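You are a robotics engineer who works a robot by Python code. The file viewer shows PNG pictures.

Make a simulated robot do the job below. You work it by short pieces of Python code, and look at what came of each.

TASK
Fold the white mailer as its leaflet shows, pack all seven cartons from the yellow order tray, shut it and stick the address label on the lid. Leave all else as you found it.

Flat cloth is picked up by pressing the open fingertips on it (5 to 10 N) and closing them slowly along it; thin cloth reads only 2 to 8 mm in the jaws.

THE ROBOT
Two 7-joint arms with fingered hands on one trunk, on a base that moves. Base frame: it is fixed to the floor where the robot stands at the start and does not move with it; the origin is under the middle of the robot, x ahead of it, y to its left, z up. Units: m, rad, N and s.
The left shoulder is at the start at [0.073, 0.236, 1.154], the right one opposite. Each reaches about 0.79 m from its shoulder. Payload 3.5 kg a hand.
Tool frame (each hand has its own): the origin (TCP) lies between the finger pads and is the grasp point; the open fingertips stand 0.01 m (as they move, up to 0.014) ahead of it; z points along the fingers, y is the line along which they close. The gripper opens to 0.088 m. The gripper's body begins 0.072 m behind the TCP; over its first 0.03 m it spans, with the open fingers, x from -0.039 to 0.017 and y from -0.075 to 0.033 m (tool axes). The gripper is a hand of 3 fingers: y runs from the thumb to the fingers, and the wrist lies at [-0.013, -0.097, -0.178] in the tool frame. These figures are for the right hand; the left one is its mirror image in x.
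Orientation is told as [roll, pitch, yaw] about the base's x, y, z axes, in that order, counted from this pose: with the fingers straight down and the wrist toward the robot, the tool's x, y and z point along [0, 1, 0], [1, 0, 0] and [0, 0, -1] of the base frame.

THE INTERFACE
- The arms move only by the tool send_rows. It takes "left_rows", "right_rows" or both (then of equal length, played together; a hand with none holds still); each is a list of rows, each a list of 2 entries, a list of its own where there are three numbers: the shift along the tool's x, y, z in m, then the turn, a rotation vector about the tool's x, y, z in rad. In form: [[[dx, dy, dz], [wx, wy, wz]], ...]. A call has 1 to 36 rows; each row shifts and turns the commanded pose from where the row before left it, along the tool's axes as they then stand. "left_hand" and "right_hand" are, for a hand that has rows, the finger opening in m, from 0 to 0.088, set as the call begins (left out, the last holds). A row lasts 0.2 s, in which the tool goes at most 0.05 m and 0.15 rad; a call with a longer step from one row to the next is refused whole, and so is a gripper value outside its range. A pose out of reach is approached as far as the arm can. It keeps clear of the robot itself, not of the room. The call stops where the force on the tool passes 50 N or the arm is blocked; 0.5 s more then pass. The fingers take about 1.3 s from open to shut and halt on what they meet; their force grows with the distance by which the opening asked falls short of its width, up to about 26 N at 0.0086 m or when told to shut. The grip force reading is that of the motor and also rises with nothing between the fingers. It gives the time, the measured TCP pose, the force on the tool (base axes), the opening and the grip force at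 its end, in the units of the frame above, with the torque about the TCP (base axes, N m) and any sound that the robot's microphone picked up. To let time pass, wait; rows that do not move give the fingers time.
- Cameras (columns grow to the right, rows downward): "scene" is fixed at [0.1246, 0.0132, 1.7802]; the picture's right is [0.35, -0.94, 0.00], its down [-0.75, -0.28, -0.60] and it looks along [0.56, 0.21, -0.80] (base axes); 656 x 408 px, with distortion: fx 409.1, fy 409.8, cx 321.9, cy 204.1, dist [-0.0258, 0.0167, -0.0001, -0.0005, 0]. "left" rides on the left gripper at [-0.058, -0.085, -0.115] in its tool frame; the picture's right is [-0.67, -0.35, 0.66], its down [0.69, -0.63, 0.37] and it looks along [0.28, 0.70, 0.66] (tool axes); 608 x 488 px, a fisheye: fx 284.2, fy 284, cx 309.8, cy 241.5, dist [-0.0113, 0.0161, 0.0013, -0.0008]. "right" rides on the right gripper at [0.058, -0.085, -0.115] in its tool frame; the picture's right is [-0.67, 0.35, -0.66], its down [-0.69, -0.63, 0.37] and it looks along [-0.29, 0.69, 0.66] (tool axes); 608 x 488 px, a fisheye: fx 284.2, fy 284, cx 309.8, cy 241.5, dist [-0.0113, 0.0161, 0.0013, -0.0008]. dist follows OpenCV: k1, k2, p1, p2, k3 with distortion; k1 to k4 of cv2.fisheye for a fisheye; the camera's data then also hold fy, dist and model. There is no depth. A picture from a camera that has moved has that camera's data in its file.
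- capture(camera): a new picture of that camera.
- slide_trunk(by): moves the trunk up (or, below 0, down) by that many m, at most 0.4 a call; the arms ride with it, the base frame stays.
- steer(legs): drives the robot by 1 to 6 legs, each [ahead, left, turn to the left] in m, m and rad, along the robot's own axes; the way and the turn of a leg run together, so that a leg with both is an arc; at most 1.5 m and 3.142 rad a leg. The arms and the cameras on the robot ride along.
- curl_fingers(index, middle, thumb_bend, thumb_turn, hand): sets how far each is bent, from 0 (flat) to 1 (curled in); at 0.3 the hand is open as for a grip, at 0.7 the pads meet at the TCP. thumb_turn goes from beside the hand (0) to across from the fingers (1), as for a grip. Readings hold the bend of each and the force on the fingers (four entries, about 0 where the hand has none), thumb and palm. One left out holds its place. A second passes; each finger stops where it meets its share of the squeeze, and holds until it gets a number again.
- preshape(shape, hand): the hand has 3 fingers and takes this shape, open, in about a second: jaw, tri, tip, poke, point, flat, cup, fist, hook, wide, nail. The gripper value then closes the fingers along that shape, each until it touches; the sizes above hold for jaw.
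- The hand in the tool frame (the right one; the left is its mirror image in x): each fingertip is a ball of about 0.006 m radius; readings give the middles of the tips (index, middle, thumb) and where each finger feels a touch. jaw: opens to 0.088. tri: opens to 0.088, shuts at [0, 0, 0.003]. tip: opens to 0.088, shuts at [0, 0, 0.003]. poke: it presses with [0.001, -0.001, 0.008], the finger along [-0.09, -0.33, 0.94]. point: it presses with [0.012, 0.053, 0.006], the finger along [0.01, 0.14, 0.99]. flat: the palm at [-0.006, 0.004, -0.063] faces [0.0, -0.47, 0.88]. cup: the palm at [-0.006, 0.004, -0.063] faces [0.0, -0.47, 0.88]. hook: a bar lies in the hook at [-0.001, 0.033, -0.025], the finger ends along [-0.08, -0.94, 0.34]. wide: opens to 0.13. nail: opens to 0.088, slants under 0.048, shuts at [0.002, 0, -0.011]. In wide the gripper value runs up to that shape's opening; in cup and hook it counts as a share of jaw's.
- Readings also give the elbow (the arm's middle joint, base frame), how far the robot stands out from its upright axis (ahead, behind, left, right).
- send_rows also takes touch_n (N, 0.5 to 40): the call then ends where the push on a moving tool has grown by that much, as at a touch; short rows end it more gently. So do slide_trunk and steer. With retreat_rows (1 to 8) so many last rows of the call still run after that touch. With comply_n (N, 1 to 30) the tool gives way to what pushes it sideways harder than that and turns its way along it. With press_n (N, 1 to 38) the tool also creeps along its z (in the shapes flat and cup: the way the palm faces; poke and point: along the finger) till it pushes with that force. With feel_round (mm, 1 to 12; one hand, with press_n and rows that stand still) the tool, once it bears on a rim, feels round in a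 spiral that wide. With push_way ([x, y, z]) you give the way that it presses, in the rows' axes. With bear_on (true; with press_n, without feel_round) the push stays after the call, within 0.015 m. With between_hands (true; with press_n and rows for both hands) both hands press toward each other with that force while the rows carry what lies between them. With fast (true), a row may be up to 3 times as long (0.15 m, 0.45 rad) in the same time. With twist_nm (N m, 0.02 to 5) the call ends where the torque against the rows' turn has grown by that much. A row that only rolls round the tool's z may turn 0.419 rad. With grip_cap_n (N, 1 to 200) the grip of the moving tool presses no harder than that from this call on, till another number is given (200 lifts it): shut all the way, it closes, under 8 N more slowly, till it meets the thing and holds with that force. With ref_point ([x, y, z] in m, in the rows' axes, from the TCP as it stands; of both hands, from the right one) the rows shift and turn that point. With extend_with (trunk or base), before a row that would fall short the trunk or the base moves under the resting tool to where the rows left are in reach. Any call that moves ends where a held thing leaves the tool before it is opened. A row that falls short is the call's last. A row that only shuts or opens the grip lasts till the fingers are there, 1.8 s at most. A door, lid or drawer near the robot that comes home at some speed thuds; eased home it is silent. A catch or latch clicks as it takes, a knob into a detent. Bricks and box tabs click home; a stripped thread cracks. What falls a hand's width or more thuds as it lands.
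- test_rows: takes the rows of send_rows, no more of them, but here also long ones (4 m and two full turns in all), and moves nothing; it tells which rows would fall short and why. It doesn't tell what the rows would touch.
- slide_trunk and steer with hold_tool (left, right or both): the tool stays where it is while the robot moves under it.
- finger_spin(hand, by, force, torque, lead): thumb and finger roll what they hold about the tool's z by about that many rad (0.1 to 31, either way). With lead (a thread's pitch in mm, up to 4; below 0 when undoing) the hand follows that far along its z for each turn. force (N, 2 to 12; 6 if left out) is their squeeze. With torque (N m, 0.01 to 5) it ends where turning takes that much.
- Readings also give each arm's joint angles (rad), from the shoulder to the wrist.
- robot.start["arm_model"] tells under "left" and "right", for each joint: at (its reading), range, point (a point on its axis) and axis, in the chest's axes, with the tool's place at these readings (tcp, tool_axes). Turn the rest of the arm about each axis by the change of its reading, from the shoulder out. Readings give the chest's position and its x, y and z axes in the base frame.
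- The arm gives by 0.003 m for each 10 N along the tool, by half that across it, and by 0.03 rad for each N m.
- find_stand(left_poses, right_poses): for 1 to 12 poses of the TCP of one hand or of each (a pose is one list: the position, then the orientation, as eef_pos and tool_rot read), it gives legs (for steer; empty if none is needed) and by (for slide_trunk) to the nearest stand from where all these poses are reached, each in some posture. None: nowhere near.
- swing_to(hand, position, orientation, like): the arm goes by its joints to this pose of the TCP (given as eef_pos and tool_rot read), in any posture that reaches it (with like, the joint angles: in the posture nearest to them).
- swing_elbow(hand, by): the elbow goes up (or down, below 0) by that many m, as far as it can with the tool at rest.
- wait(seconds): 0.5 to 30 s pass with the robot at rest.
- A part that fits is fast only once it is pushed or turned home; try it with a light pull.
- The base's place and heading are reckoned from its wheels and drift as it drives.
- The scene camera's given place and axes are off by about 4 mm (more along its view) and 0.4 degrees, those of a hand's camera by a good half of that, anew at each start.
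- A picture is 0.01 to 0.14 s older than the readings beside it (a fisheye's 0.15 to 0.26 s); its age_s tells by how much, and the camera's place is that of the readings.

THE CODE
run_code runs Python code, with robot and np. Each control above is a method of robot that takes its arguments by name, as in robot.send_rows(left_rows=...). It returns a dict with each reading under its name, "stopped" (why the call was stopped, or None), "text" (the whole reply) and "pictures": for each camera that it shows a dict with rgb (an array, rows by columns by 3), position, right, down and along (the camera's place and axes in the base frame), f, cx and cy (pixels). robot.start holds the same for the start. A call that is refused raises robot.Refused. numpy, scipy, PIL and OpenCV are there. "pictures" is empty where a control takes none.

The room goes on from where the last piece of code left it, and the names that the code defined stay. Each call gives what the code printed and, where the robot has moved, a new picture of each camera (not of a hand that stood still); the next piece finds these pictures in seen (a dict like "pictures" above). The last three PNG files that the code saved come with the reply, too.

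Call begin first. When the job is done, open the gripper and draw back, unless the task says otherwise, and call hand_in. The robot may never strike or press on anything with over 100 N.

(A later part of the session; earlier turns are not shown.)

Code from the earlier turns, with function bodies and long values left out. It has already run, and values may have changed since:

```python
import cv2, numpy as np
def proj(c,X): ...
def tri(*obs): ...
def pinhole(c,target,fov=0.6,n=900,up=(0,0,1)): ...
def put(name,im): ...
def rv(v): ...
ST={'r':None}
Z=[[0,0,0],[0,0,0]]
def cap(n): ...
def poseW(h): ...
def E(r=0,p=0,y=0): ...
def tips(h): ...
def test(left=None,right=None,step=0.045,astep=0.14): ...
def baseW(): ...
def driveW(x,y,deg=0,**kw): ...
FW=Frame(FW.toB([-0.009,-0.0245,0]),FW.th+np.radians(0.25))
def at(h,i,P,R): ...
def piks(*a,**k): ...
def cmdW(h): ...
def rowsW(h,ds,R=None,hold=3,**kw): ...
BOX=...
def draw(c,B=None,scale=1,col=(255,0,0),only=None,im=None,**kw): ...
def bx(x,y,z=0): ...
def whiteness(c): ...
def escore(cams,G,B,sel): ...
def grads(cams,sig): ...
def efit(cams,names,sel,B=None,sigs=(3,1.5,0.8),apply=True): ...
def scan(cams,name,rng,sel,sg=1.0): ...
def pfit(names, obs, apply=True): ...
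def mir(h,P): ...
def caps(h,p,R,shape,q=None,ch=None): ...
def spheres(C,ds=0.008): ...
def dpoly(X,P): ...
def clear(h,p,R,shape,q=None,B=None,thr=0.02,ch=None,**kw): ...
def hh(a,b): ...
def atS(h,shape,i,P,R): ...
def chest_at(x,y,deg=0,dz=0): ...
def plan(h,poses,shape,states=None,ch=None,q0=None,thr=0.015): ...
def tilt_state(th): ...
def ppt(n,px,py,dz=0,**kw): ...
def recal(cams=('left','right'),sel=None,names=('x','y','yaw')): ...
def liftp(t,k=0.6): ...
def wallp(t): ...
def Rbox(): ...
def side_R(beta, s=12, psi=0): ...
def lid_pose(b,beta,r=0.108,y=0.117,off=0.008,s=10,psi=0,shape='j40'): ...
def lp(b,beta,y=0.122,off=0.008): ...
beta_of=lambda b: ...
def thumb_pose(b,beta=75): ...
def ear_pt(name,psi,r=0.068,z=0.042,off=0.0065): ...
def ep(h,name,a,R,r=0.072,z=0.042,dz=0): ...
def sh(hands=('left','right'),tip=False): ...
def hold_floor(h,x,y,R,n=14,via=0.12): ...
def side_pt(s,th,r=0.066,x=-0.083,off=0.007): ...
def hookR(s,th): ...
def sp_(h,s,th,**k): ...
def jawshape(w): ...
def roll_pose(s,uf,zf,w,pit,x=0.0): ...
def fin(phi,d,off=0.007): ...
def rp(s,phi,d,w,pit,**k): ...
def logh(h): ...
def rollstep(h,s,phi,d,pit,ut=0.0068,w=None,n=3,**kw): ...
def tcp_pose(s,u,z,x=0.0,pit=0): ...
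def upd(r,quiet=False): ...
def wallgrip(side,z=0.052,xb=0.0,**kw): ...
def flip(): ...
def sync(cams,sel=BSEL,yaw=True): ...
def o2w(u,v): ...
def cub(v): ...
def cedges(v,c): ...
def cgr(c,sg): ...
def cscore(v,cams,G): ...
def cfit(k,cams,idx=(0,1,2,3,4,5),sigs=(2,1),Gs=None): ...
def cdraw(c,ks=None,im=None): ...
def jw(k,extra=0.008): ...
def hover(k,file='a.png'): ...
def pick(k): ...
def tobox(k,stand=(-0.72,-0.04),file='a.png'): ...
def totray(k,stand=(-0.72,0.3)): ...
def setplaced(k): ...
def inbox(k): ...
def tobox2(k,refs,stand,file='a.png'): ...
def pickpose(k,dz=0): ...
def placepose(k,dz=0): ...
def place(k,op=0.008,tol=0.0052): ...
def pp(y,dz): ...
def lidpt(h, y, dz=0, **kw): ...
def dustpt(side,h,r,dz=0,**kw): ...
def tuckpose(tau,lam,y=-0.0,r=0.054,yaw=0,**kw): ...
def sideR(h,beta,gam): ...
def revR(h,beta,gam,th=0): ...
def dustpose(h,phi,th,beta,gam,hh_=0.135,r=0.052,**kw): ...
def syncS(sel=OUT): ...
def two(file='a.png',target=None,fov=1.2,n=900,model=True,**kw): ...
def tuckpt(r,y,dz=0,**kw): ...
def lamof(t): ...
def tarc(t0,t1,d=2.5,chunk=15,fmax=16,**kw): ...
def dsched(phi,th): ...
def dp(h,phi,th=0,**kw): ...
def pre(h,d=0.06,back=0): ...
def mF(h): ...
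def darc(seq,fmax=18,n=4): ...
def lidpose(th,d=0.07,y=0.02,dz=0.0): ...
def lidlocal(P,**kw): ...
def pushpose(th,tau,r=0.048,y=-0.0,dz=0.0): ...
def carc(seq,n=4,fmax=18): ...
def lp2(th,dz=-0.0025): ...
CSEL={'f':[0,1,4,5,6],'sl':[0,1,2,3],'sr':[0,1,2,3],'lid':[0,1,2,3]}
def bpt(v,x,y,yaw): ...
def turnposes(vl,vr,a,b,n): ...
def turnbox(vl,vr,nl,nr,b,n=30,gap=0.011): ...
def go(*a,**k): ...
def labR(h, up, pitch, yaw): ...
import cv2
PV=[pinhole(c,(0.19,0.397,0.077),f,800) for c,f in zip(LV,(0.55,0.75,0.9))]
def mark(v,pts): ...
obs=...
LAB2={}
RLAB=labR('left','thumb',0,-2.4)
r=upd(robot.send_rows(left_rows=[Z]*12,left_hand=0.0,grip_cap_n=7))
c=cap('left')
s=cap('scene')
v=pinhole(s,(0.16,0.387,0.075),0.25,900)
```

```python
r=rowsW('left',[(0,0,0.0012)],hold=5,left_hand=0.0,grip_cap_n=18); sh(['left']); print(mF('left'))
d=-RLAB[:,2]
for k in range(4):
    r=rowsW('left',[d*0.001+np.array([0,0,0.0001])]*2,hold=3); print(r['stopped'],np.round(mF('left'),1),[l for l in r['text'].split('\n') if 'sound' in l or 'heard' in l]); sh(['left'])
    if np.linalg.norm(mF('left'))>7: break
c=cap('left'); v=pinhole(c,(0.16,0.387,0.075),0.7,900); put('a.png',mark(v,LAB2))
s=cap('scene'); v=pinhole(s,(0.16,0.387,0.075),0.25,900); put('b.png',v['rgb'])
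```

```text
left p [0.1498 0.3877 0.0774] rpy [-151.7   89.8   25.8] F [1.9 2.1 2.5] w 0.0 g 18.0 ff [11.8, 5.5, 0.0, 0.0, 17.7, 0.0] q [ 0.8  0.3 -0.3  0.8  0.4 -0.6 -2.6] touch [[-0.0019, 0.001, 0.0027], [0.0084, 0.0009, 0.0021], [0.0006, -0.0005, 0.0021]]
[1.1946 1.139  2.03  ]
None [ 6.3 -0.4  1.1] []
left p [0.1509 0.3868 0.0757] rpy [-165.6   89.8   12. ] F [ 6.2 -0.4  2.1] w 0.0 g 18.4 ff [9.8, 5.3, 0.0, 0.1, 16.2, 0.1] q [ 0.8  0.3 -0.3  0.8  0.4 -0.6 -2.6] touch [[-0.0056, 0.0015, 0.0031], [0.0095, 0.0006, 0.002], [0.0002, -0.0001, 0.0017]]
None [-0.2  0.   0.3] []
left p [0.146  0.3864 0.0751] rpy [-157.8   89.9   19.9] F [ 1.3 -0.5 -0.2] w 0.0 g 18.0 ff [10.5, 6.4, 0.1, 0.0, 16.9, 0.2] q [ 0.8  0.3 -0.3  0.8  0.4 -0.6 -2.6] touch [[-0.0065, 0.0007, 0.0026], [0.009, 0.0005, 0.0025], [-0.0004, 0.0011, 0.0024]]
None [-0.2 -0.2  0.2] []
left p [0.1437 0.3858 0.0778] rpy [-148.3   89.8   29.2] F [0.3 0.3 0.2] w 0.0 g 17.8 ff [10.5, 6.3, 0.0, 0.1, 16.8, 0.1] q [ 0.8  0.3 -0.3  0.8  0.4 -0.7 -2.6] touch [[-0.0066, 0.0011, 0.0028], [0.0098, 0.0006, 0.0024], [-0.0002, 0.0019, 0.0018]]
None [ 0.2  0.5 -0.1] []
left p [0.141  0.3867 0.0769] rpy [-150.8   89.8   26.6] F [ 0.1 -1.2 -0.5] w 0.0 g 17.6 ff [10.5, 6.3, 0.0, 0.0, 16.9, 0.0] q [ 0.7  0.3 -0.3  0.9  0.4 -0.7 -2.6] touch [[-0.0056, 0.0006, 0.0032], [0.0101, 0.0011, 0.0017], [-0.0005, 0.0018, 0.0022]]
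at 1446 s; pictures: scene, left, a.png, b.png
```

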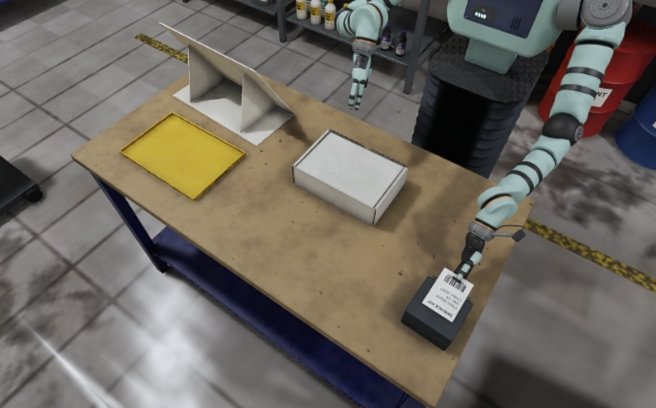

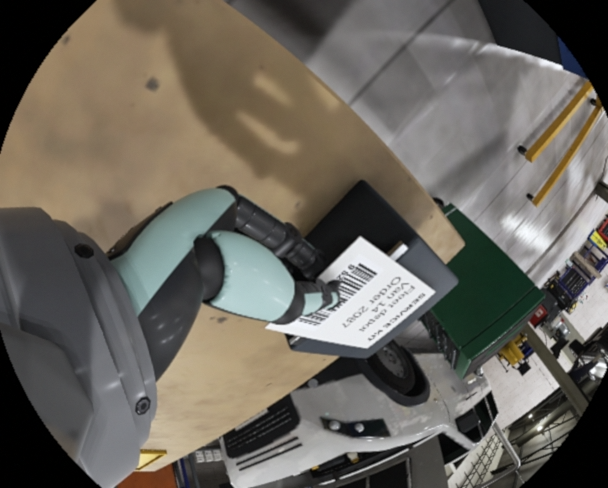

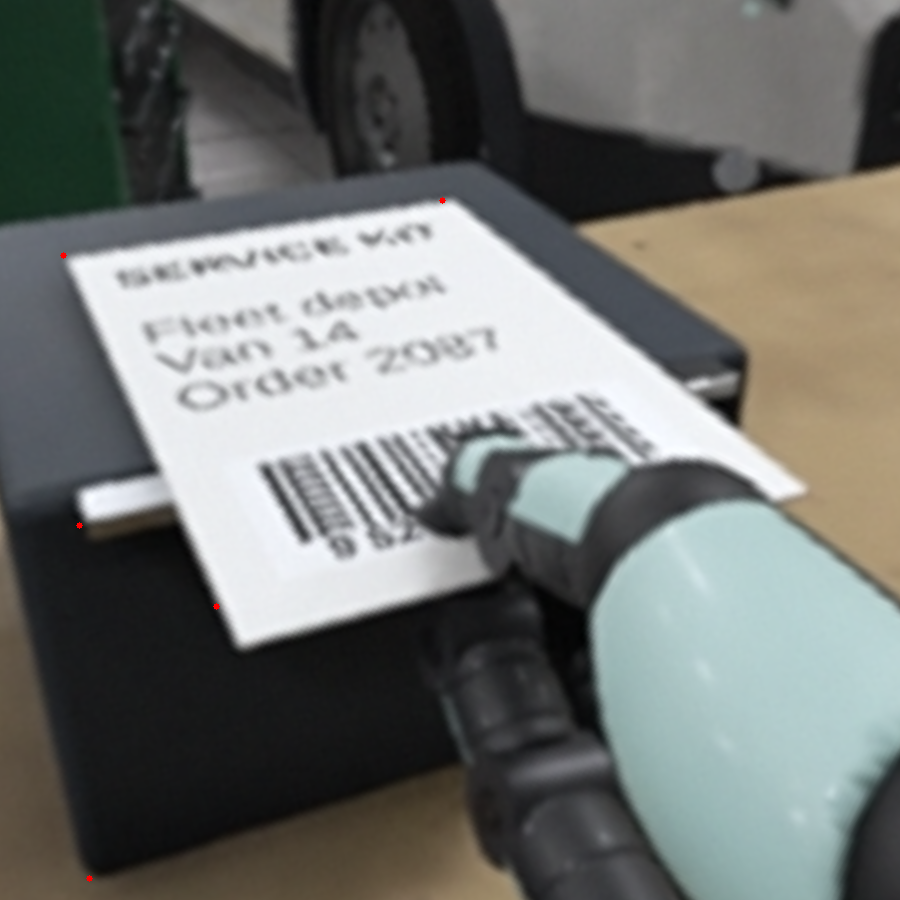

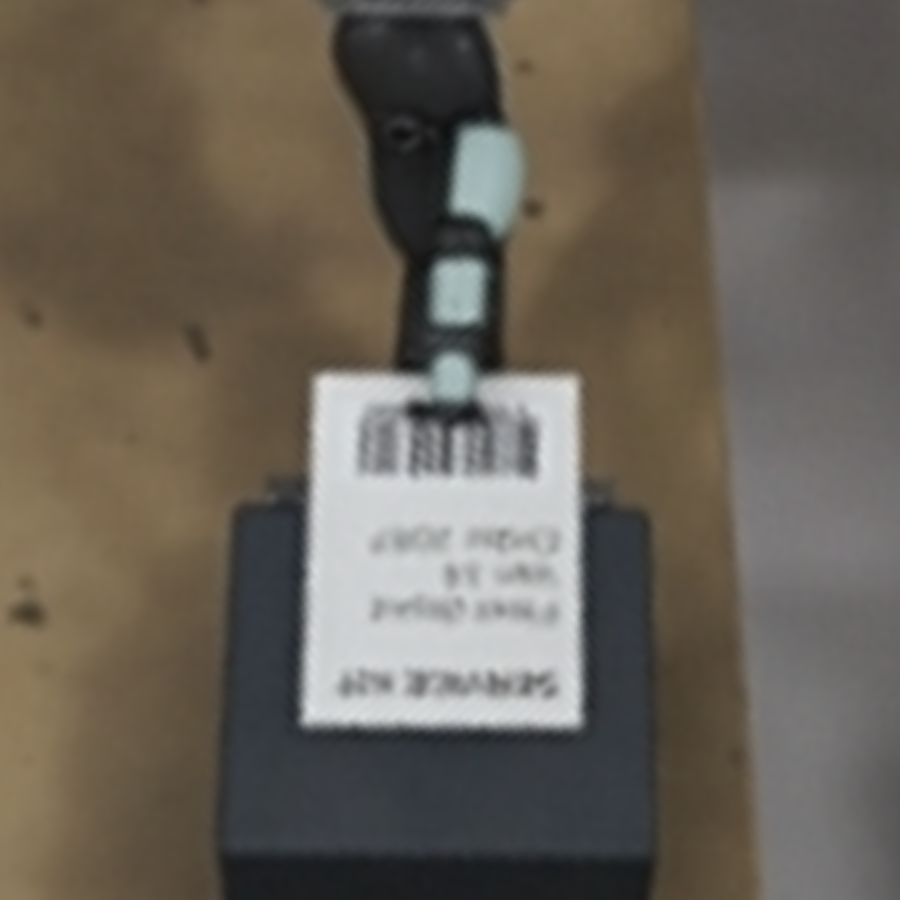

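```python
r=rowsW('left',[(-0.001,0,0.002)]*10,hold=4); print(r['stopped'],np.round(mF('left'),1)); sh(['left'])
c=cap('left'); v=pinhole(c,poseW('left')[0]+np.array([0.02,0,0]),0.7,900); put('a.png',v['rgb']); VL=v
s=cap('scene'); v=pinhole(s,(0.16,0.387,0.075),0.25,900); put('b.png',v['rgb']); VS=v
```

```text
None [ 0.2 -0.1  0.3]
left p [0.1325 0.3869 0.0983] rpy [-155.7   89.8   21.9] F [ 0.1 -0.8  0.3] w 0.0 g 18.6 ff [9.9, 6.4, 0.0, 0.0, 16.5, 0.0] q [ 0.7  0.3 -0.2  1.   0.4 -0.8 -2.6] touch [[-0.0057, 0.0011, 0.003], [0.0116, -0.0003, 0.002], [-0.0005, -0.0006, 0.0022]]
at 1449 s; pictures: scene, left, a.png, b.png
```

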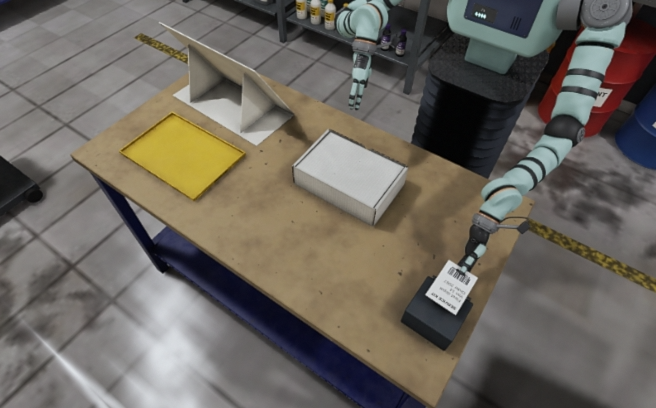

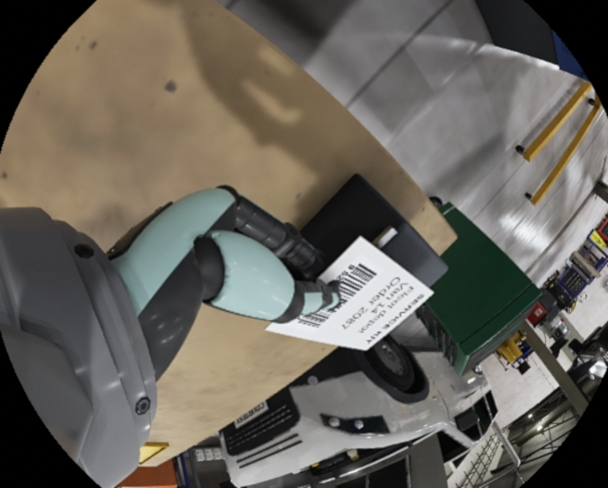

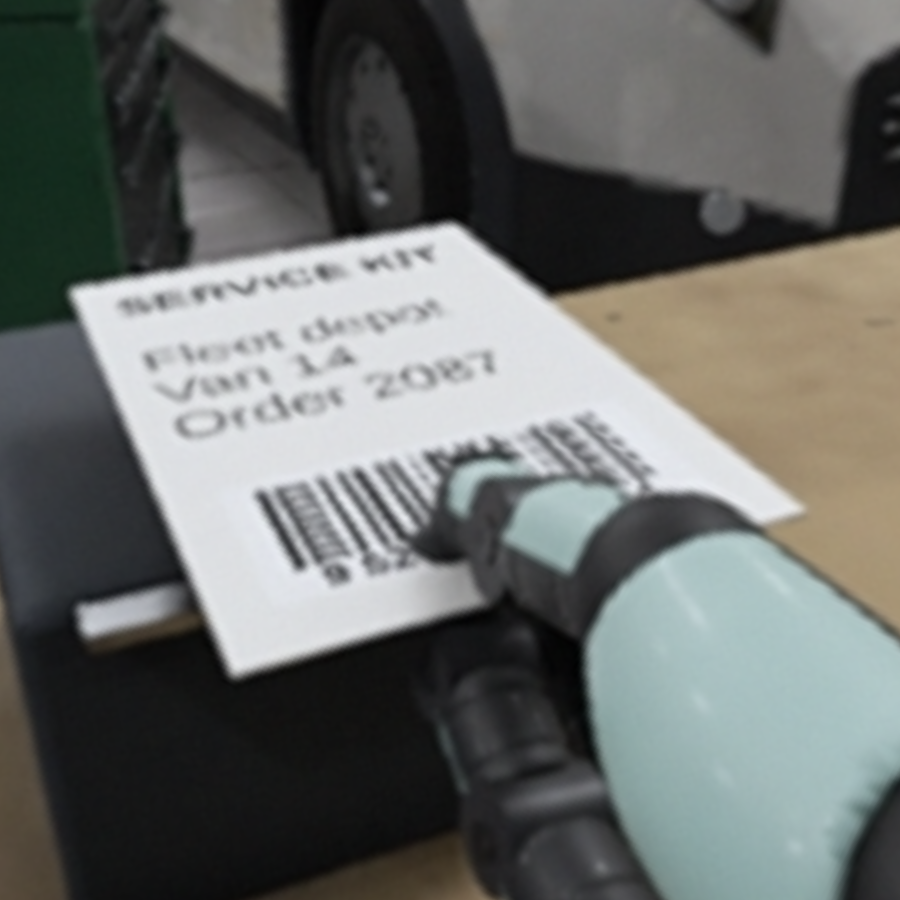

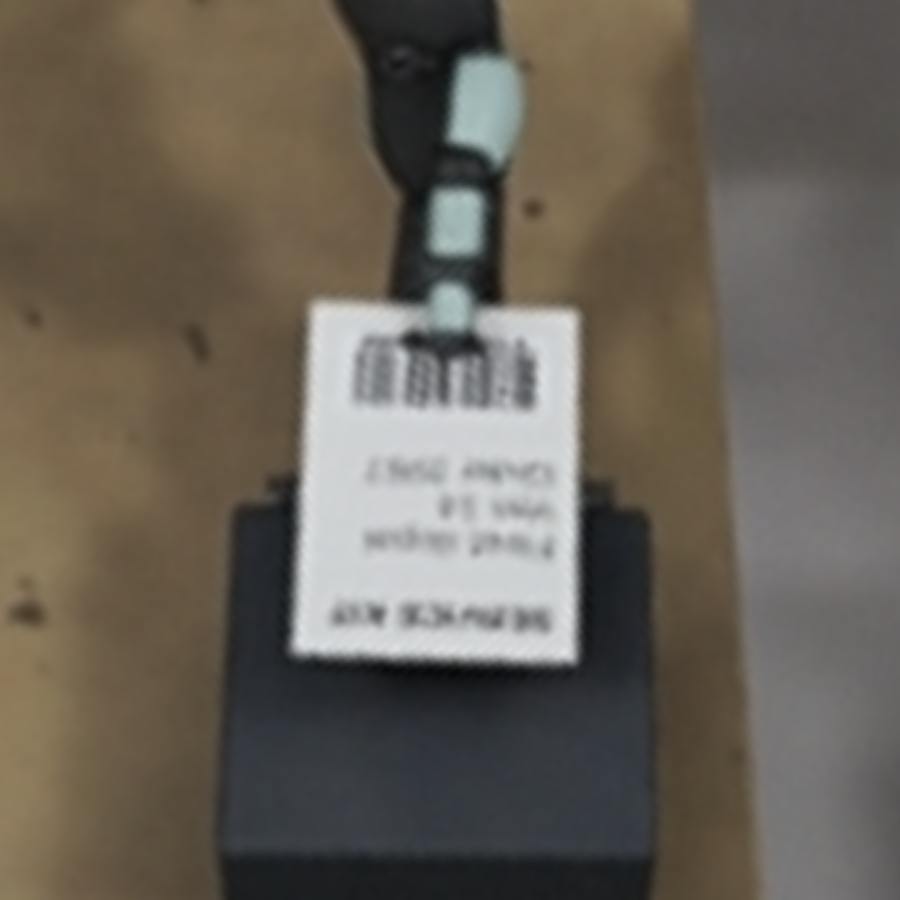

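```python
from scipy.optimize import least_squares
from scipy.spatial.transform import Rotation as Rot
def labcorn(par,L=0.115,W=0.077):
    # tool frame: label centre par[:3], rotvec par[3:]; label long axis z, normal -y, x across
    R=Rot.from_rotvec(par[3:6]).as_matrix()
    return {k:par[:3]+R@np.array([sx*W/2,0,sz*L/2]) for k,(sx,sz) in dict(farL=(-1,1),farR=(1,1),nearR=(1,-1),nearL=(-1,-1)).items()}
p,R=poseW('left'); print(np.round(R,3))
ob=[(VL,dict(farL=(70,288),farR=(451,222),nearR=(805,511),nearL=(233,678)))]
def res(x):
    cs=labcorn(x[:6],x[6],x[7]); out=[]
    for v,o in ob:
        for k,uv in o.items(): out+=list(np.array(proj(v,p+R@cs[k])).ravel()[:2]-uv)
    # plane passes through pinch
    n=Rot.from_rotvec(x[3:6]).as_matrix()[:,1]
    out.append(2000*n@(np.array([0,-0.0003,0.0025])-x[:3]))
    return np.array(out)
s=least_squares(res,[0,0,0.047,0,0,0,0.115,0.077]); print(np.round(s.x[:3],4),np.round(np.degrees(s.x[3:6]),1),s.x[6:],np.round(s.fun,1))
LP=s.x.copy()
print({k:np.round(v,4) for k,v in labcorn(LP[:6],*LP[6:]).items()})
Rp=labR('left','thumb',18,1)
for by in (0.149,0.05,-0.05,-0.12):
    print(by, piks('left',np.array([-0.056,-0.035,0.115]),Rp,ch=chest_at(-0.565,by,0)))
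```

```text
[[-0.042  0.003  0.999]
 [-0.999  0.001 -0.042]
 [-0.001 -1.     0.003]]
[-0.0034 -0.0009  0.0423] [ 1.   0.5 -1.8] [0.1118 0.0736] [-0.1  0.5 -0.1 -0.6  0.1  0.4 -0.  -0.4 -0. ]
{'farL': array([-0.0398, -0.0007,  0.0985]), 'farR': array([ 0.0338, -0.003 ,  0.0979]), 'nearR': array([ 0.0329, -0.0011, -0.0139]), 'nearL': array([-0.0407,  0.0013, -0.0133])}
   [ 1.39 -0.34 -1.42  0.63  1.1  -1.4  -1.27] margin 0.06 elbow [-0.31  0.2   0.34]
   [ 1.63 -0.36 -1.92  0.63 -2.19  1.17  1.29] margin 0.04 elbow [-0.31  0.18  0.38]
0.149 None
   [ 1.18  0.07 -1.31  1.27  1.   -1.68 -1.12] margin 0.47 elbow [-0.27  0.23  0.3 ]
   [ 1.75  0.01 -2.02  1.27 -2.33  1.12  1.67] margin 0.41 elbow [-0.25  0.17  0.44]
   [ 0.71 -0.25 -0.66  1.26  2.35  1.79  0.36] margin 0.15 elbow [-0.37  0.18  0.21]
   [ 0.64 -0.33 -0.55  1.25  0.17 -1.74 -1.79] margin 0.07 elbow [-0.39  0.16  0.21]
0.05 None
   [ 0.9   0.31 -1.08  1.62  0.88 -1.82 -1.27] margin 0.71 elbow [-0.3   0.22  0.25]
   [ 1.71  0.32 -2.05  1.62 -2.56  1.12  1.79] margin 0.30 elbow [-0.23  0.15  0.46]
   [ 0.48 -0.11 -0.53  1.6   2.31  1.85  0.08] margin 0.29 elbow [-0.4   0.13  0.17]
-0.05 None
   [ 0.76  0.47 -0.96  1.77  0.86 -1.8  -1.4 ] margin 0.74 elbow [-0.32  0.21  0.24]
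   [ 0.37 -0.06 -0.38  1.75  2.34  1.84 -0.11] margin 0.34 elbow [-0.43  0.08  0.15]
   [ 1.62  0.55 -2.02  1.78 -2.72  1.16  1.73] margin 0.14 elbow [-0.23  0.16  0.46]
-0.12 None
at 1449 s; pictures: none, as the robot has not moved
```

```python
RL1=labR('left','thumb',12,-2)
test(left=[((0.10,0.385,0.15),RLAB),((-0.05,0.33,0.20),RL1)])
go(left=[((0.10,0.385,0.15),RLAB),((-0.05,0.33,0.20),RL1)],step=0.015,quiet=True); sh(['left'])
tipP=np.array([0.012,0.053,0.006])
for yaw,tilt in ((60,10),(70,15),(80,25),(70,25)):
    Rr=rv([0,-np.radians(tilt),0])@E(0,0,yaw); pr=np.array([0.035,-0.035,0.085])-Rr@tipP
    print(yaw,tilt,'wrist',np.round(pr+Rr@[-0.013,-0.097,-0.178],3),'cam',np.round(pr+Rr@[0.058,-0.085,-0.115],3),'dir',np.round(Rr@[0.01,0.14,0.99],2))
    piks('right',pr,Rr,ch=chest_at(-0.56,-0.05,0))
```

```text
every row is in reach
left p [-0.0502  0.3302  0.2009] rpy [  0.3  78.  178.2] F [ 0.2 -0.6  0. ] w 0.0 g 17.9 ff [10.7, 6.4, 0.0, 0.0, 17.0, 0.1] q [ 0.4  0.2 -0.2  2.1  0.7 -2.  -2.1] touch [[-0.0038, 0.0011, 0.0025], [0.0111, -0.0007, 0.0012], [0.0012, -0.0005, 0.0025]]
60 10 wrist [-0.049 -0.177  0.257] cam [-0.093 -0.132  0.185] dir [ 0.23  0.13 -0.96]
   [ 0.88  0.36 -0.7   1.16  1.25 -1.05 -0.2 ] margin 0.76 elbow [-0.29 -0.34  0.26]
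   [ 0.98  0.46 -0.93  1.17 -2.27  0.9   2.52] margin 0.48 elbow [-0.27 -0.36  0.29]
   [ 1.64  0.46 -2.2   1.17  0.02  0.1   1.76] margin 0.36 elbow [-0.22 -0.31  0.45]
   [ 1.7   0.41 -2.34  1.17 -2.19 -0.15 -2.07] margin 0.22 elbow [-0.22 -0.29  0.46]
70 15 wrist [-0.039 -0.185  0.256] cam [-0.084 -0.149  0.178] dir [ 0.29  0.13 -0.95]
   [ 1.07  0.5  -1.09  1.11  1.56 -0.76 -0.46] margin 0.90 elbow [-0.26 -0.36  0.31]
   [ 0.89  0.35 -0.66  1.1   1.34 -1.05 -0.5 ] margin 0.75 elbow [-0.28 -0.33  0.26]
   [ 1.08  0.51 -1.12  1.11 -1.95  0.75  2.3 ] margin 0.70 elbow [-0.26 -0.36  0.32]
   [ 1.68  0.4  -2.34  1.11 -2.29 -0.25 -2.12] margin 0.22 elbow [-0.22 -0.29  0.45]
80 25 wrist [-0.044 -0.187  0.251] cam [-0.079 -0.163  0.165] dir [ 0.43  0.14 -0.89]
   [ 1.05  0.51 -1.09  1.13  1.55 -0.69 -0.72] margin 0.91 elbow [-0.26 -0.36  0.31]
   [ 1.1   0.53 -1.18  1.14 -1.88  0.64  2.1 ] margin 0.90 elbow [-0.26 -0.37  0.32]
   [ 0.88  0.36 -0.68  1.13  1.35 -0.97 -0.76] margin 0.76 elbow [-0.29 -0.34  0.26]
   [ 1.62  0.46 -2.21  1.13 -2.36 -0.19 -2.44] margin 0.35 elbow [-0.22 -0.31  0.44]
70 25 wrist [-0.068 -0.185  0.24 ] cam [-0.098 -0.149  0.156] dir [ 0.45  0.13 -0.88]
   [ 0.83  0.41 -0.75  1.25  1.16 -0.84 -0.48] margin 0.81 elbow [-0.3  -0.36  0.25]
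   [ 1.5   0.56 -1.99  1.25  0.07 -0.08  1.3 ] margin 0.57 elbow [-0.23 -0.34  0.42]
   [ 0.89  0.47 -0.87  1.25 -2.34  0.76  2.32] margin 0.52 elbow [-0.29 -0.37  0.27]
   [ 1.45  0.58 -1.9   1.25 -2.51  0.11 -2.57] margin 0.35 elbow [-0.23 -0.35  0.41]
at 1453 s; pictures: scene, left
```

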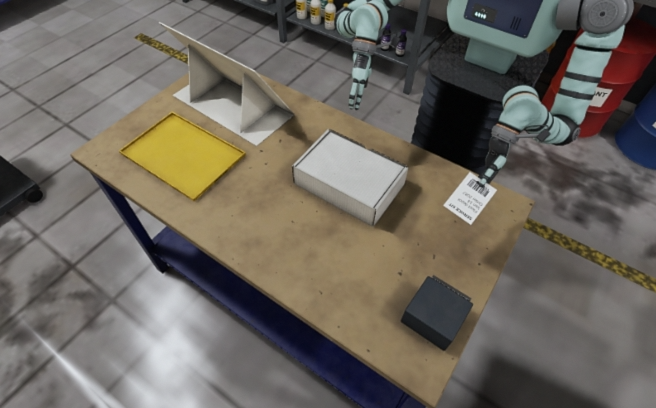

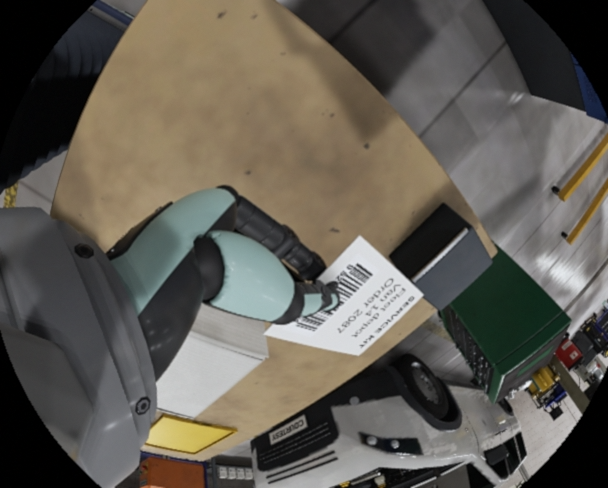

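```python
RR=rv([0,-np.radians(15),0])@E(0,0,75)
test(right=[((-0.09,0.05,0.22),RR)])
go(right=[((-0.09,0.05,0.22),RR)],quiet=True)
upd(robot.preshape(shape='point',hand='right'))
sh(['left','right']); print(np.round(FW.R.T@np.zeros(3),1), ST['r']['right_elbow'])
r=driveW(-0.56,-0.04,0); print(r['stopped'] if isinstance(r,dict) else r, baseW()); sh(['left','right'])
```

```text
every row is in reach
left p [-0.0489  0.3308  0.2005] rpy [  0.6  77.9 178.5] F [-0.1  1.  -0.2] w 0.0 g 18.3 ff [10.6, 6.5, 0.0, 0.1, 17.3, 0.1] q [ 0.4  0.2 -0.2  2.1  0.7 -2.  -2.1] touch [[-0.0045, -0.0005, 0.0032], [0.007, 0.0007, 0.0007], [0.0013, -0.0003, 0.0021]]
right p [-0.0906  0.0498  0.2197] rpy [-14.6  -3.5  75.4] F [-0.9 -0.3  0.3] w 0.0 g 0.1 ff [0.0, 0.0, 0.1, 0.0, 0.0, 0.0] q [ 0.7  0.6 -0.4  1.9  1.6 -1.7 -0. ] touch None
[0. 0. 0.] [1.2774, 0.3082, 1.0694]
base [-0.558 -0.041  0.218]
None (np.float64(-0.5580816214453647), np.float64(-0.04131831349957945), np.float64(0.21819256294836986))
left p [-0.0421  0.1383  0.2002] rpy [  0.1  77.8 178.2] F [0.8 0.  0.4] w 0.0 g 17.8 ff [11.7, 6.4, 0.1, 0.1, 18.1, 0.0] q [ 0.4  0.2 -0.2  2.1  0.7 -2.  -2.1] touch [[-0.0067, 0.001, 0.0036], [0.0093, 0.0001, 0.0012], [-0.0015, -0.0013, 0.0032]]
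right p [-0.0835 -0.1411  0.2187] rpy [-14.4  -3.9  75.6] F [ 0.1  0.  -0.6] w 0.0 g 0.0 ff [0.1, 0.1, 0.0, 0.1, 0.0, 0.1] q [ 0.7  0.6 -0.4  1.9  1.6 -1.7 -0. ] touch None
at 1459 s; pictures: scene, right, left
```

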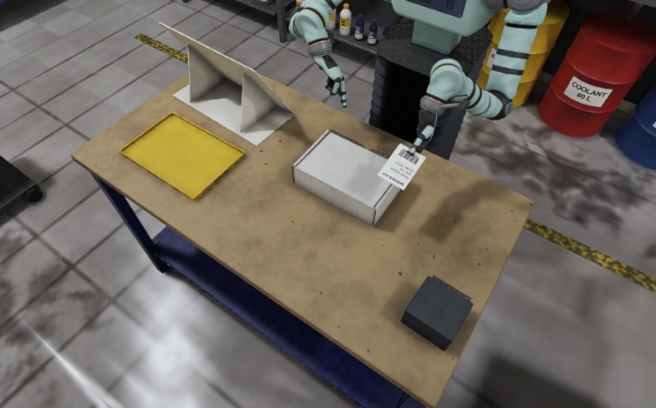

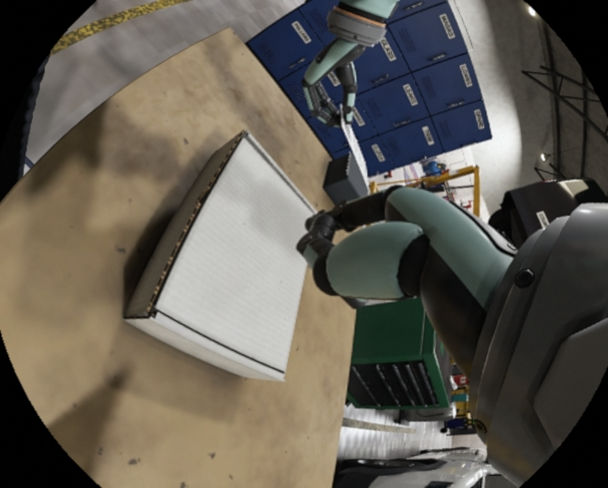

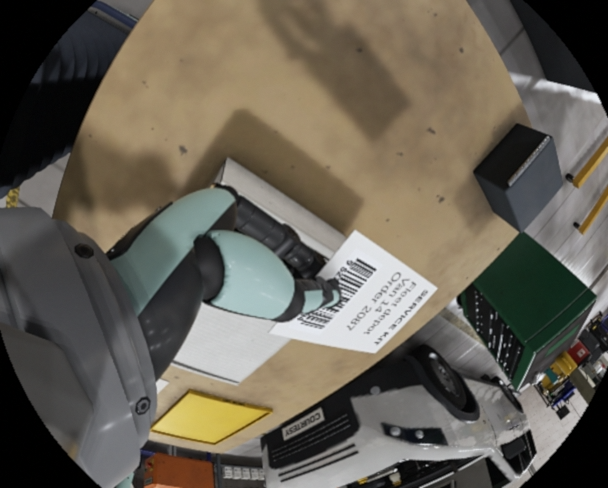

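```python
robot.wait(seconds=0.5)
cL,cR,cS=cap('left'),cap('right'),cap('scene')
print(BOX); B0=dict(BOX); print(CSEL)
vR=pinhole(cR,bx(0,0.02,0.08),1.5,1000); put('a.png',draw(vR))
p,R=poseW('left')
VL=pinhole(cL,p+R@np.array([0,0,0.02]),0.8,900)
put('b.png',mark(VL,{k:p+R@v for k,v in labcorn(LP[:6],*LP[6:]).items()}))
VS=pinhole(cS,bx(0,0.05,0.1),0.4,1000); im=draw(VS); VS2=dict(VS); VS2['rgb']=im
put('c.png',mark(VS2,{k:p+R@v for k,v in labcorn(LP[:6],*LP[6:]).items()}))
```

```text
{'x': -0.0093, 'y': -0.0149, 'yaw': 0.8678, 'z': 0, 'pitch': 0, 'roll': 0, 'f': 86.2663, 'b': 90, 'lid': 92.3192, 'tuck': 88, 'dl': 90, 'dr': 90, 'efl': 90, 'efr': 90, 'ebl': 90, 'ebr': 90, 'sl': 90, 'sr': 90, 'pl': 90, 'pr': 90, 'il': 90, 'ir': 90, 'lid0': -0.7277}
{'f': [0, 1, 4, 5, 6], 'sl': [0, 1, 2, 3], 'sr': [0, 1, 2, 3], 'lid': [0, 1, 2, 3]}
at 1459 s; pictures: scene, a.png, b.png, c.png
```

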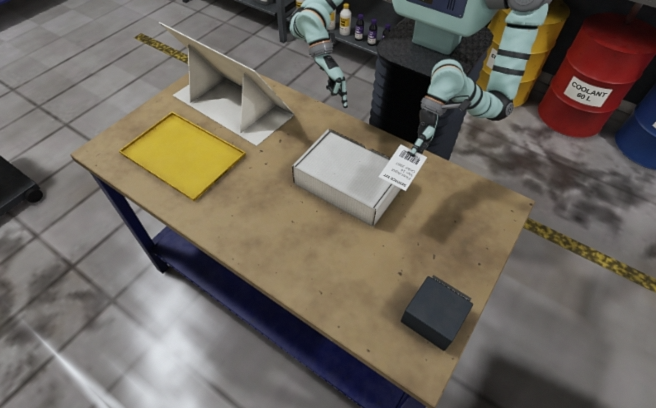

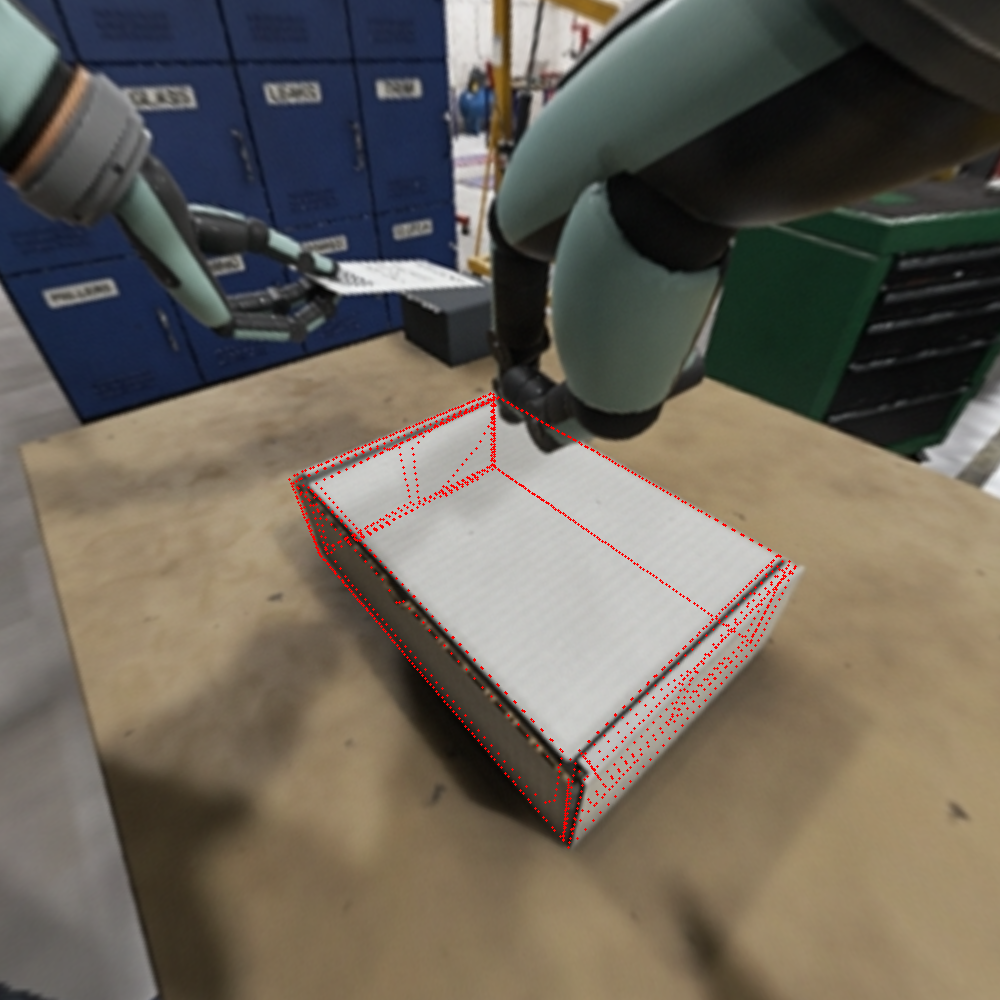

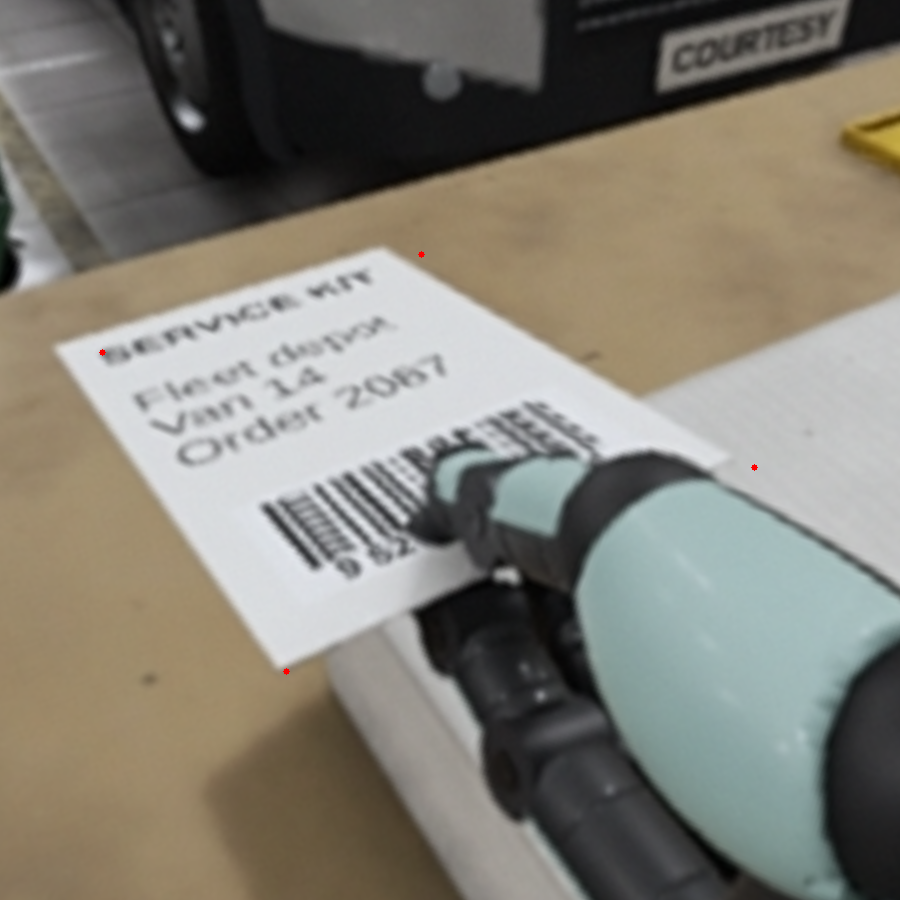

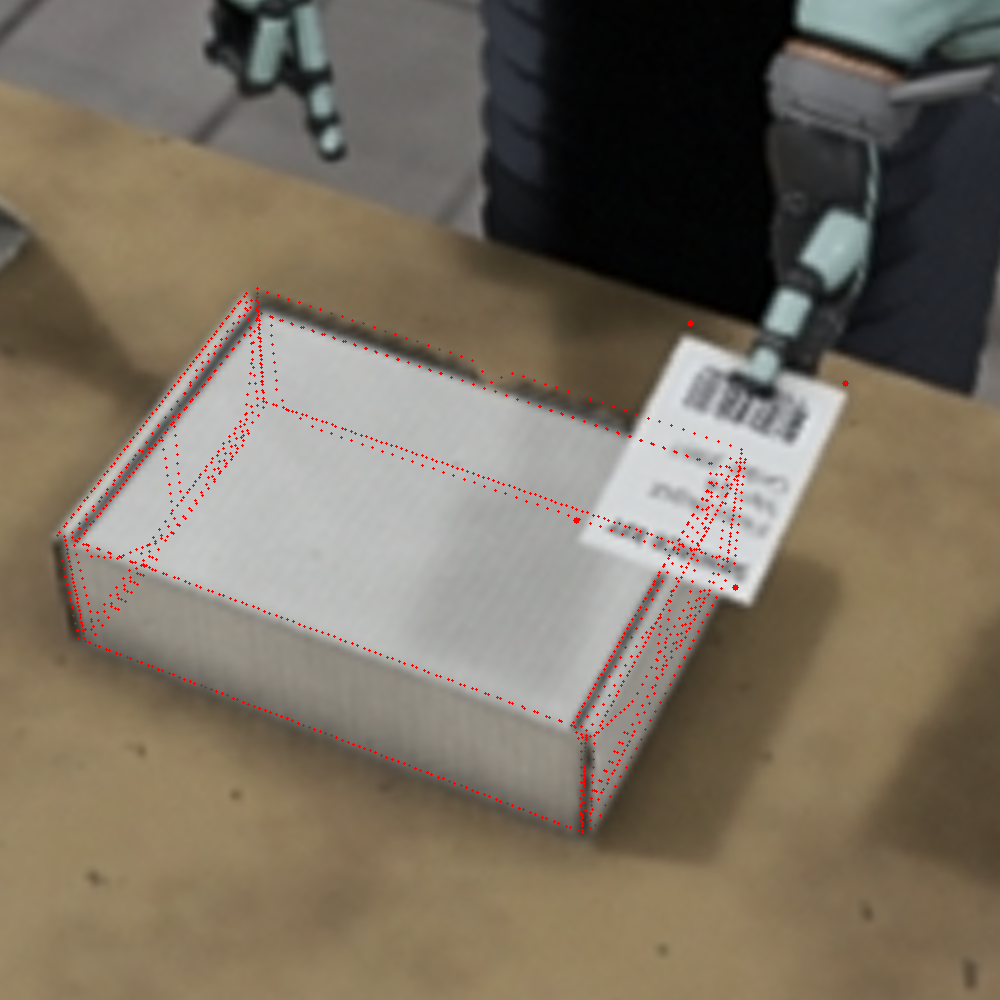

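```python
def labfit(ob,x0=None,free=False):
    p,R=poseW('left')
    def res(x):
        cs=labcorn(x[:6],*LP[6:]); out=[]
        for v,o in ob:
            for k,uv in o.items(): out+=list(np.array(proj(v,p+R@cs[k])).ravel()[:2]-uv)
        n=Rot.from_rotvec(x[3:6]).as_matrix()[:,1]
        out.append(500*n@(np.array([0,-0.0003,0.0025])-x[:3]))
        return np.array(out)
    s=least_squares(res,LP[:6]); print(np.round(s.x[:3],4),np.round(np.degrees(s.x[3:6]),1),np.round(s.fun,1))
    Rl=Rot.from_rotvec(s.x[3:6]).as_matrix(); print('TCP in label frame',np.round(Rl.T@(-s.x[:3]),4))
    return s.x
Rl=Rot.from_rotvec(LP[3:6]).as_matrix(); print('before',np.round(Rl.T@(-LP[:3]),4))
x=labfit([(VL,dict(farL=(55,347),farR=(383,247),nearR=(729,457),nearL=(281,667)))])
LP[:6]=x
print(efit([cR],['x','y','yaw'],CSEL,apply=False))
```

```text
before [ 0.0037  0.0003 -0.0423]
[-0.0079 -0.0029  0.0441] [ 2.4 -3.3 -0.6] [ 2.4 -0.6 -3.2  0.2  1.2  0.3 -0.7  0.   0.5]
TCP in label frame [ 0.0053  0.0011 -0.0445]
{'x': -0.0095, 'y': -0.0162, 'yaw': 0.4892} score 3.43
{'x': -0.0095, 'y': -0.0162, 'yaw': 0.4892}
at 1459 s; pictures: none, as the robot has not moved
```

```python
BOX.update(x=-0.0095,y=-0.0162,yaw=0.6)
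def labpose(dz,pitch=19,xf=0.056,yf=-0.0197):
    Rl=Rot.from_rotvec(LP[3:6]).as_matrix()
    R=labR('left','thumb',pitch,BOX['yaw'])@Rl.T
    cs=labcorn(LP[:6],*LP[6:]); fc=(cs['farL']+cs['farR'])/2
    return (np.array(bx(xf,yf,0.080+dz))-R@fc,R)
print(labpose(0.015)[0])
pR1=at('right',0,bx(0.045,-0.10,0.15),RR); print(pR1[0])
test(right=[pR1]); test(left=[labpose(0.06),labpose(0.015)])
go(right=[pR1],quiet=True)
go(left=[labpose(0.06)],step=0.012,quiet=True)
r=go(left=[labpose(0.015)],step=0.006,touch_n=3,quiet=True); print(r['stopped']); sh(['left','right'])
def look():
    global cL,cR,cS,VL,VR,VS
    cL,cR,cS=cap('left'),cap('right'),cap('scene')
    p,R=poseW('left'); cs={k:p+R@v for k,v in labcorn(LP[:6],*LP[6:]).items()}
    tg={(sx,sy):bx(sx*0.056,-0.0197+sy*0.037,0.080) for sx in(-1,1) for sy in (-1,1)}
    def mk(v):
        im=mark(v,cs)
        for q in tg.values():
            u=np.array(proj(v,np.array(q))).ravel(); cv2.circle(im,(int(round(u[0])),int(round(u[1]))),3,(0,0,255),-1)
        return im
    VL=pinhole(cL,bx(-0.02,-0.02,0.10),0.85,900); put('a.png',mk(VL))
    VR=pinhole(cR,bx(-0.025,-0.02,0.10),1.2,1000); put('b.png',mk(VR))
    VS=pinhole(cS,bx(0,-0.02,0.09),0.3,900); put('c.png',mk(VS))
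look()
```

```text
[-0.0486 -0.0416  0.1266]
[ 0.0339 -0.1669  0.1508]
every row is in reach
every row is in reach
None
left p [-0.0483 -0.0403  0.127 ] rpy [  1.3  68.5 178.4] F [ 0.   0.3 -0.1] w 0.0 g 17.4 ff [10.2, 7.3, 0.1, 0.0, 17.7, 0.0] q [ 0.8  0.2 -0.9  1.6  0.9 -1.9 -1.4] touch [[-0.0101, 0.0001, 0.0026], [0.0091, 0.0026, 0.0018], [-0.0007, -0.0003, 0.0033]]
right p [ 0.0366 -0.1658  0.1513] rpy [-14.5  -3.8  75.8] F [-0.3 -0.1 -0.2] w 0.0 g 0.0 ff [0.0, 0.0, 0.1, 0.1, 0.0, 0.0] q [ 0.8  0.4 -0.3  1.2  1.5 -1.5 -0.6] touch None
at 1468 s; pictures: scene, right, left, a.png, b.png, c.png
```

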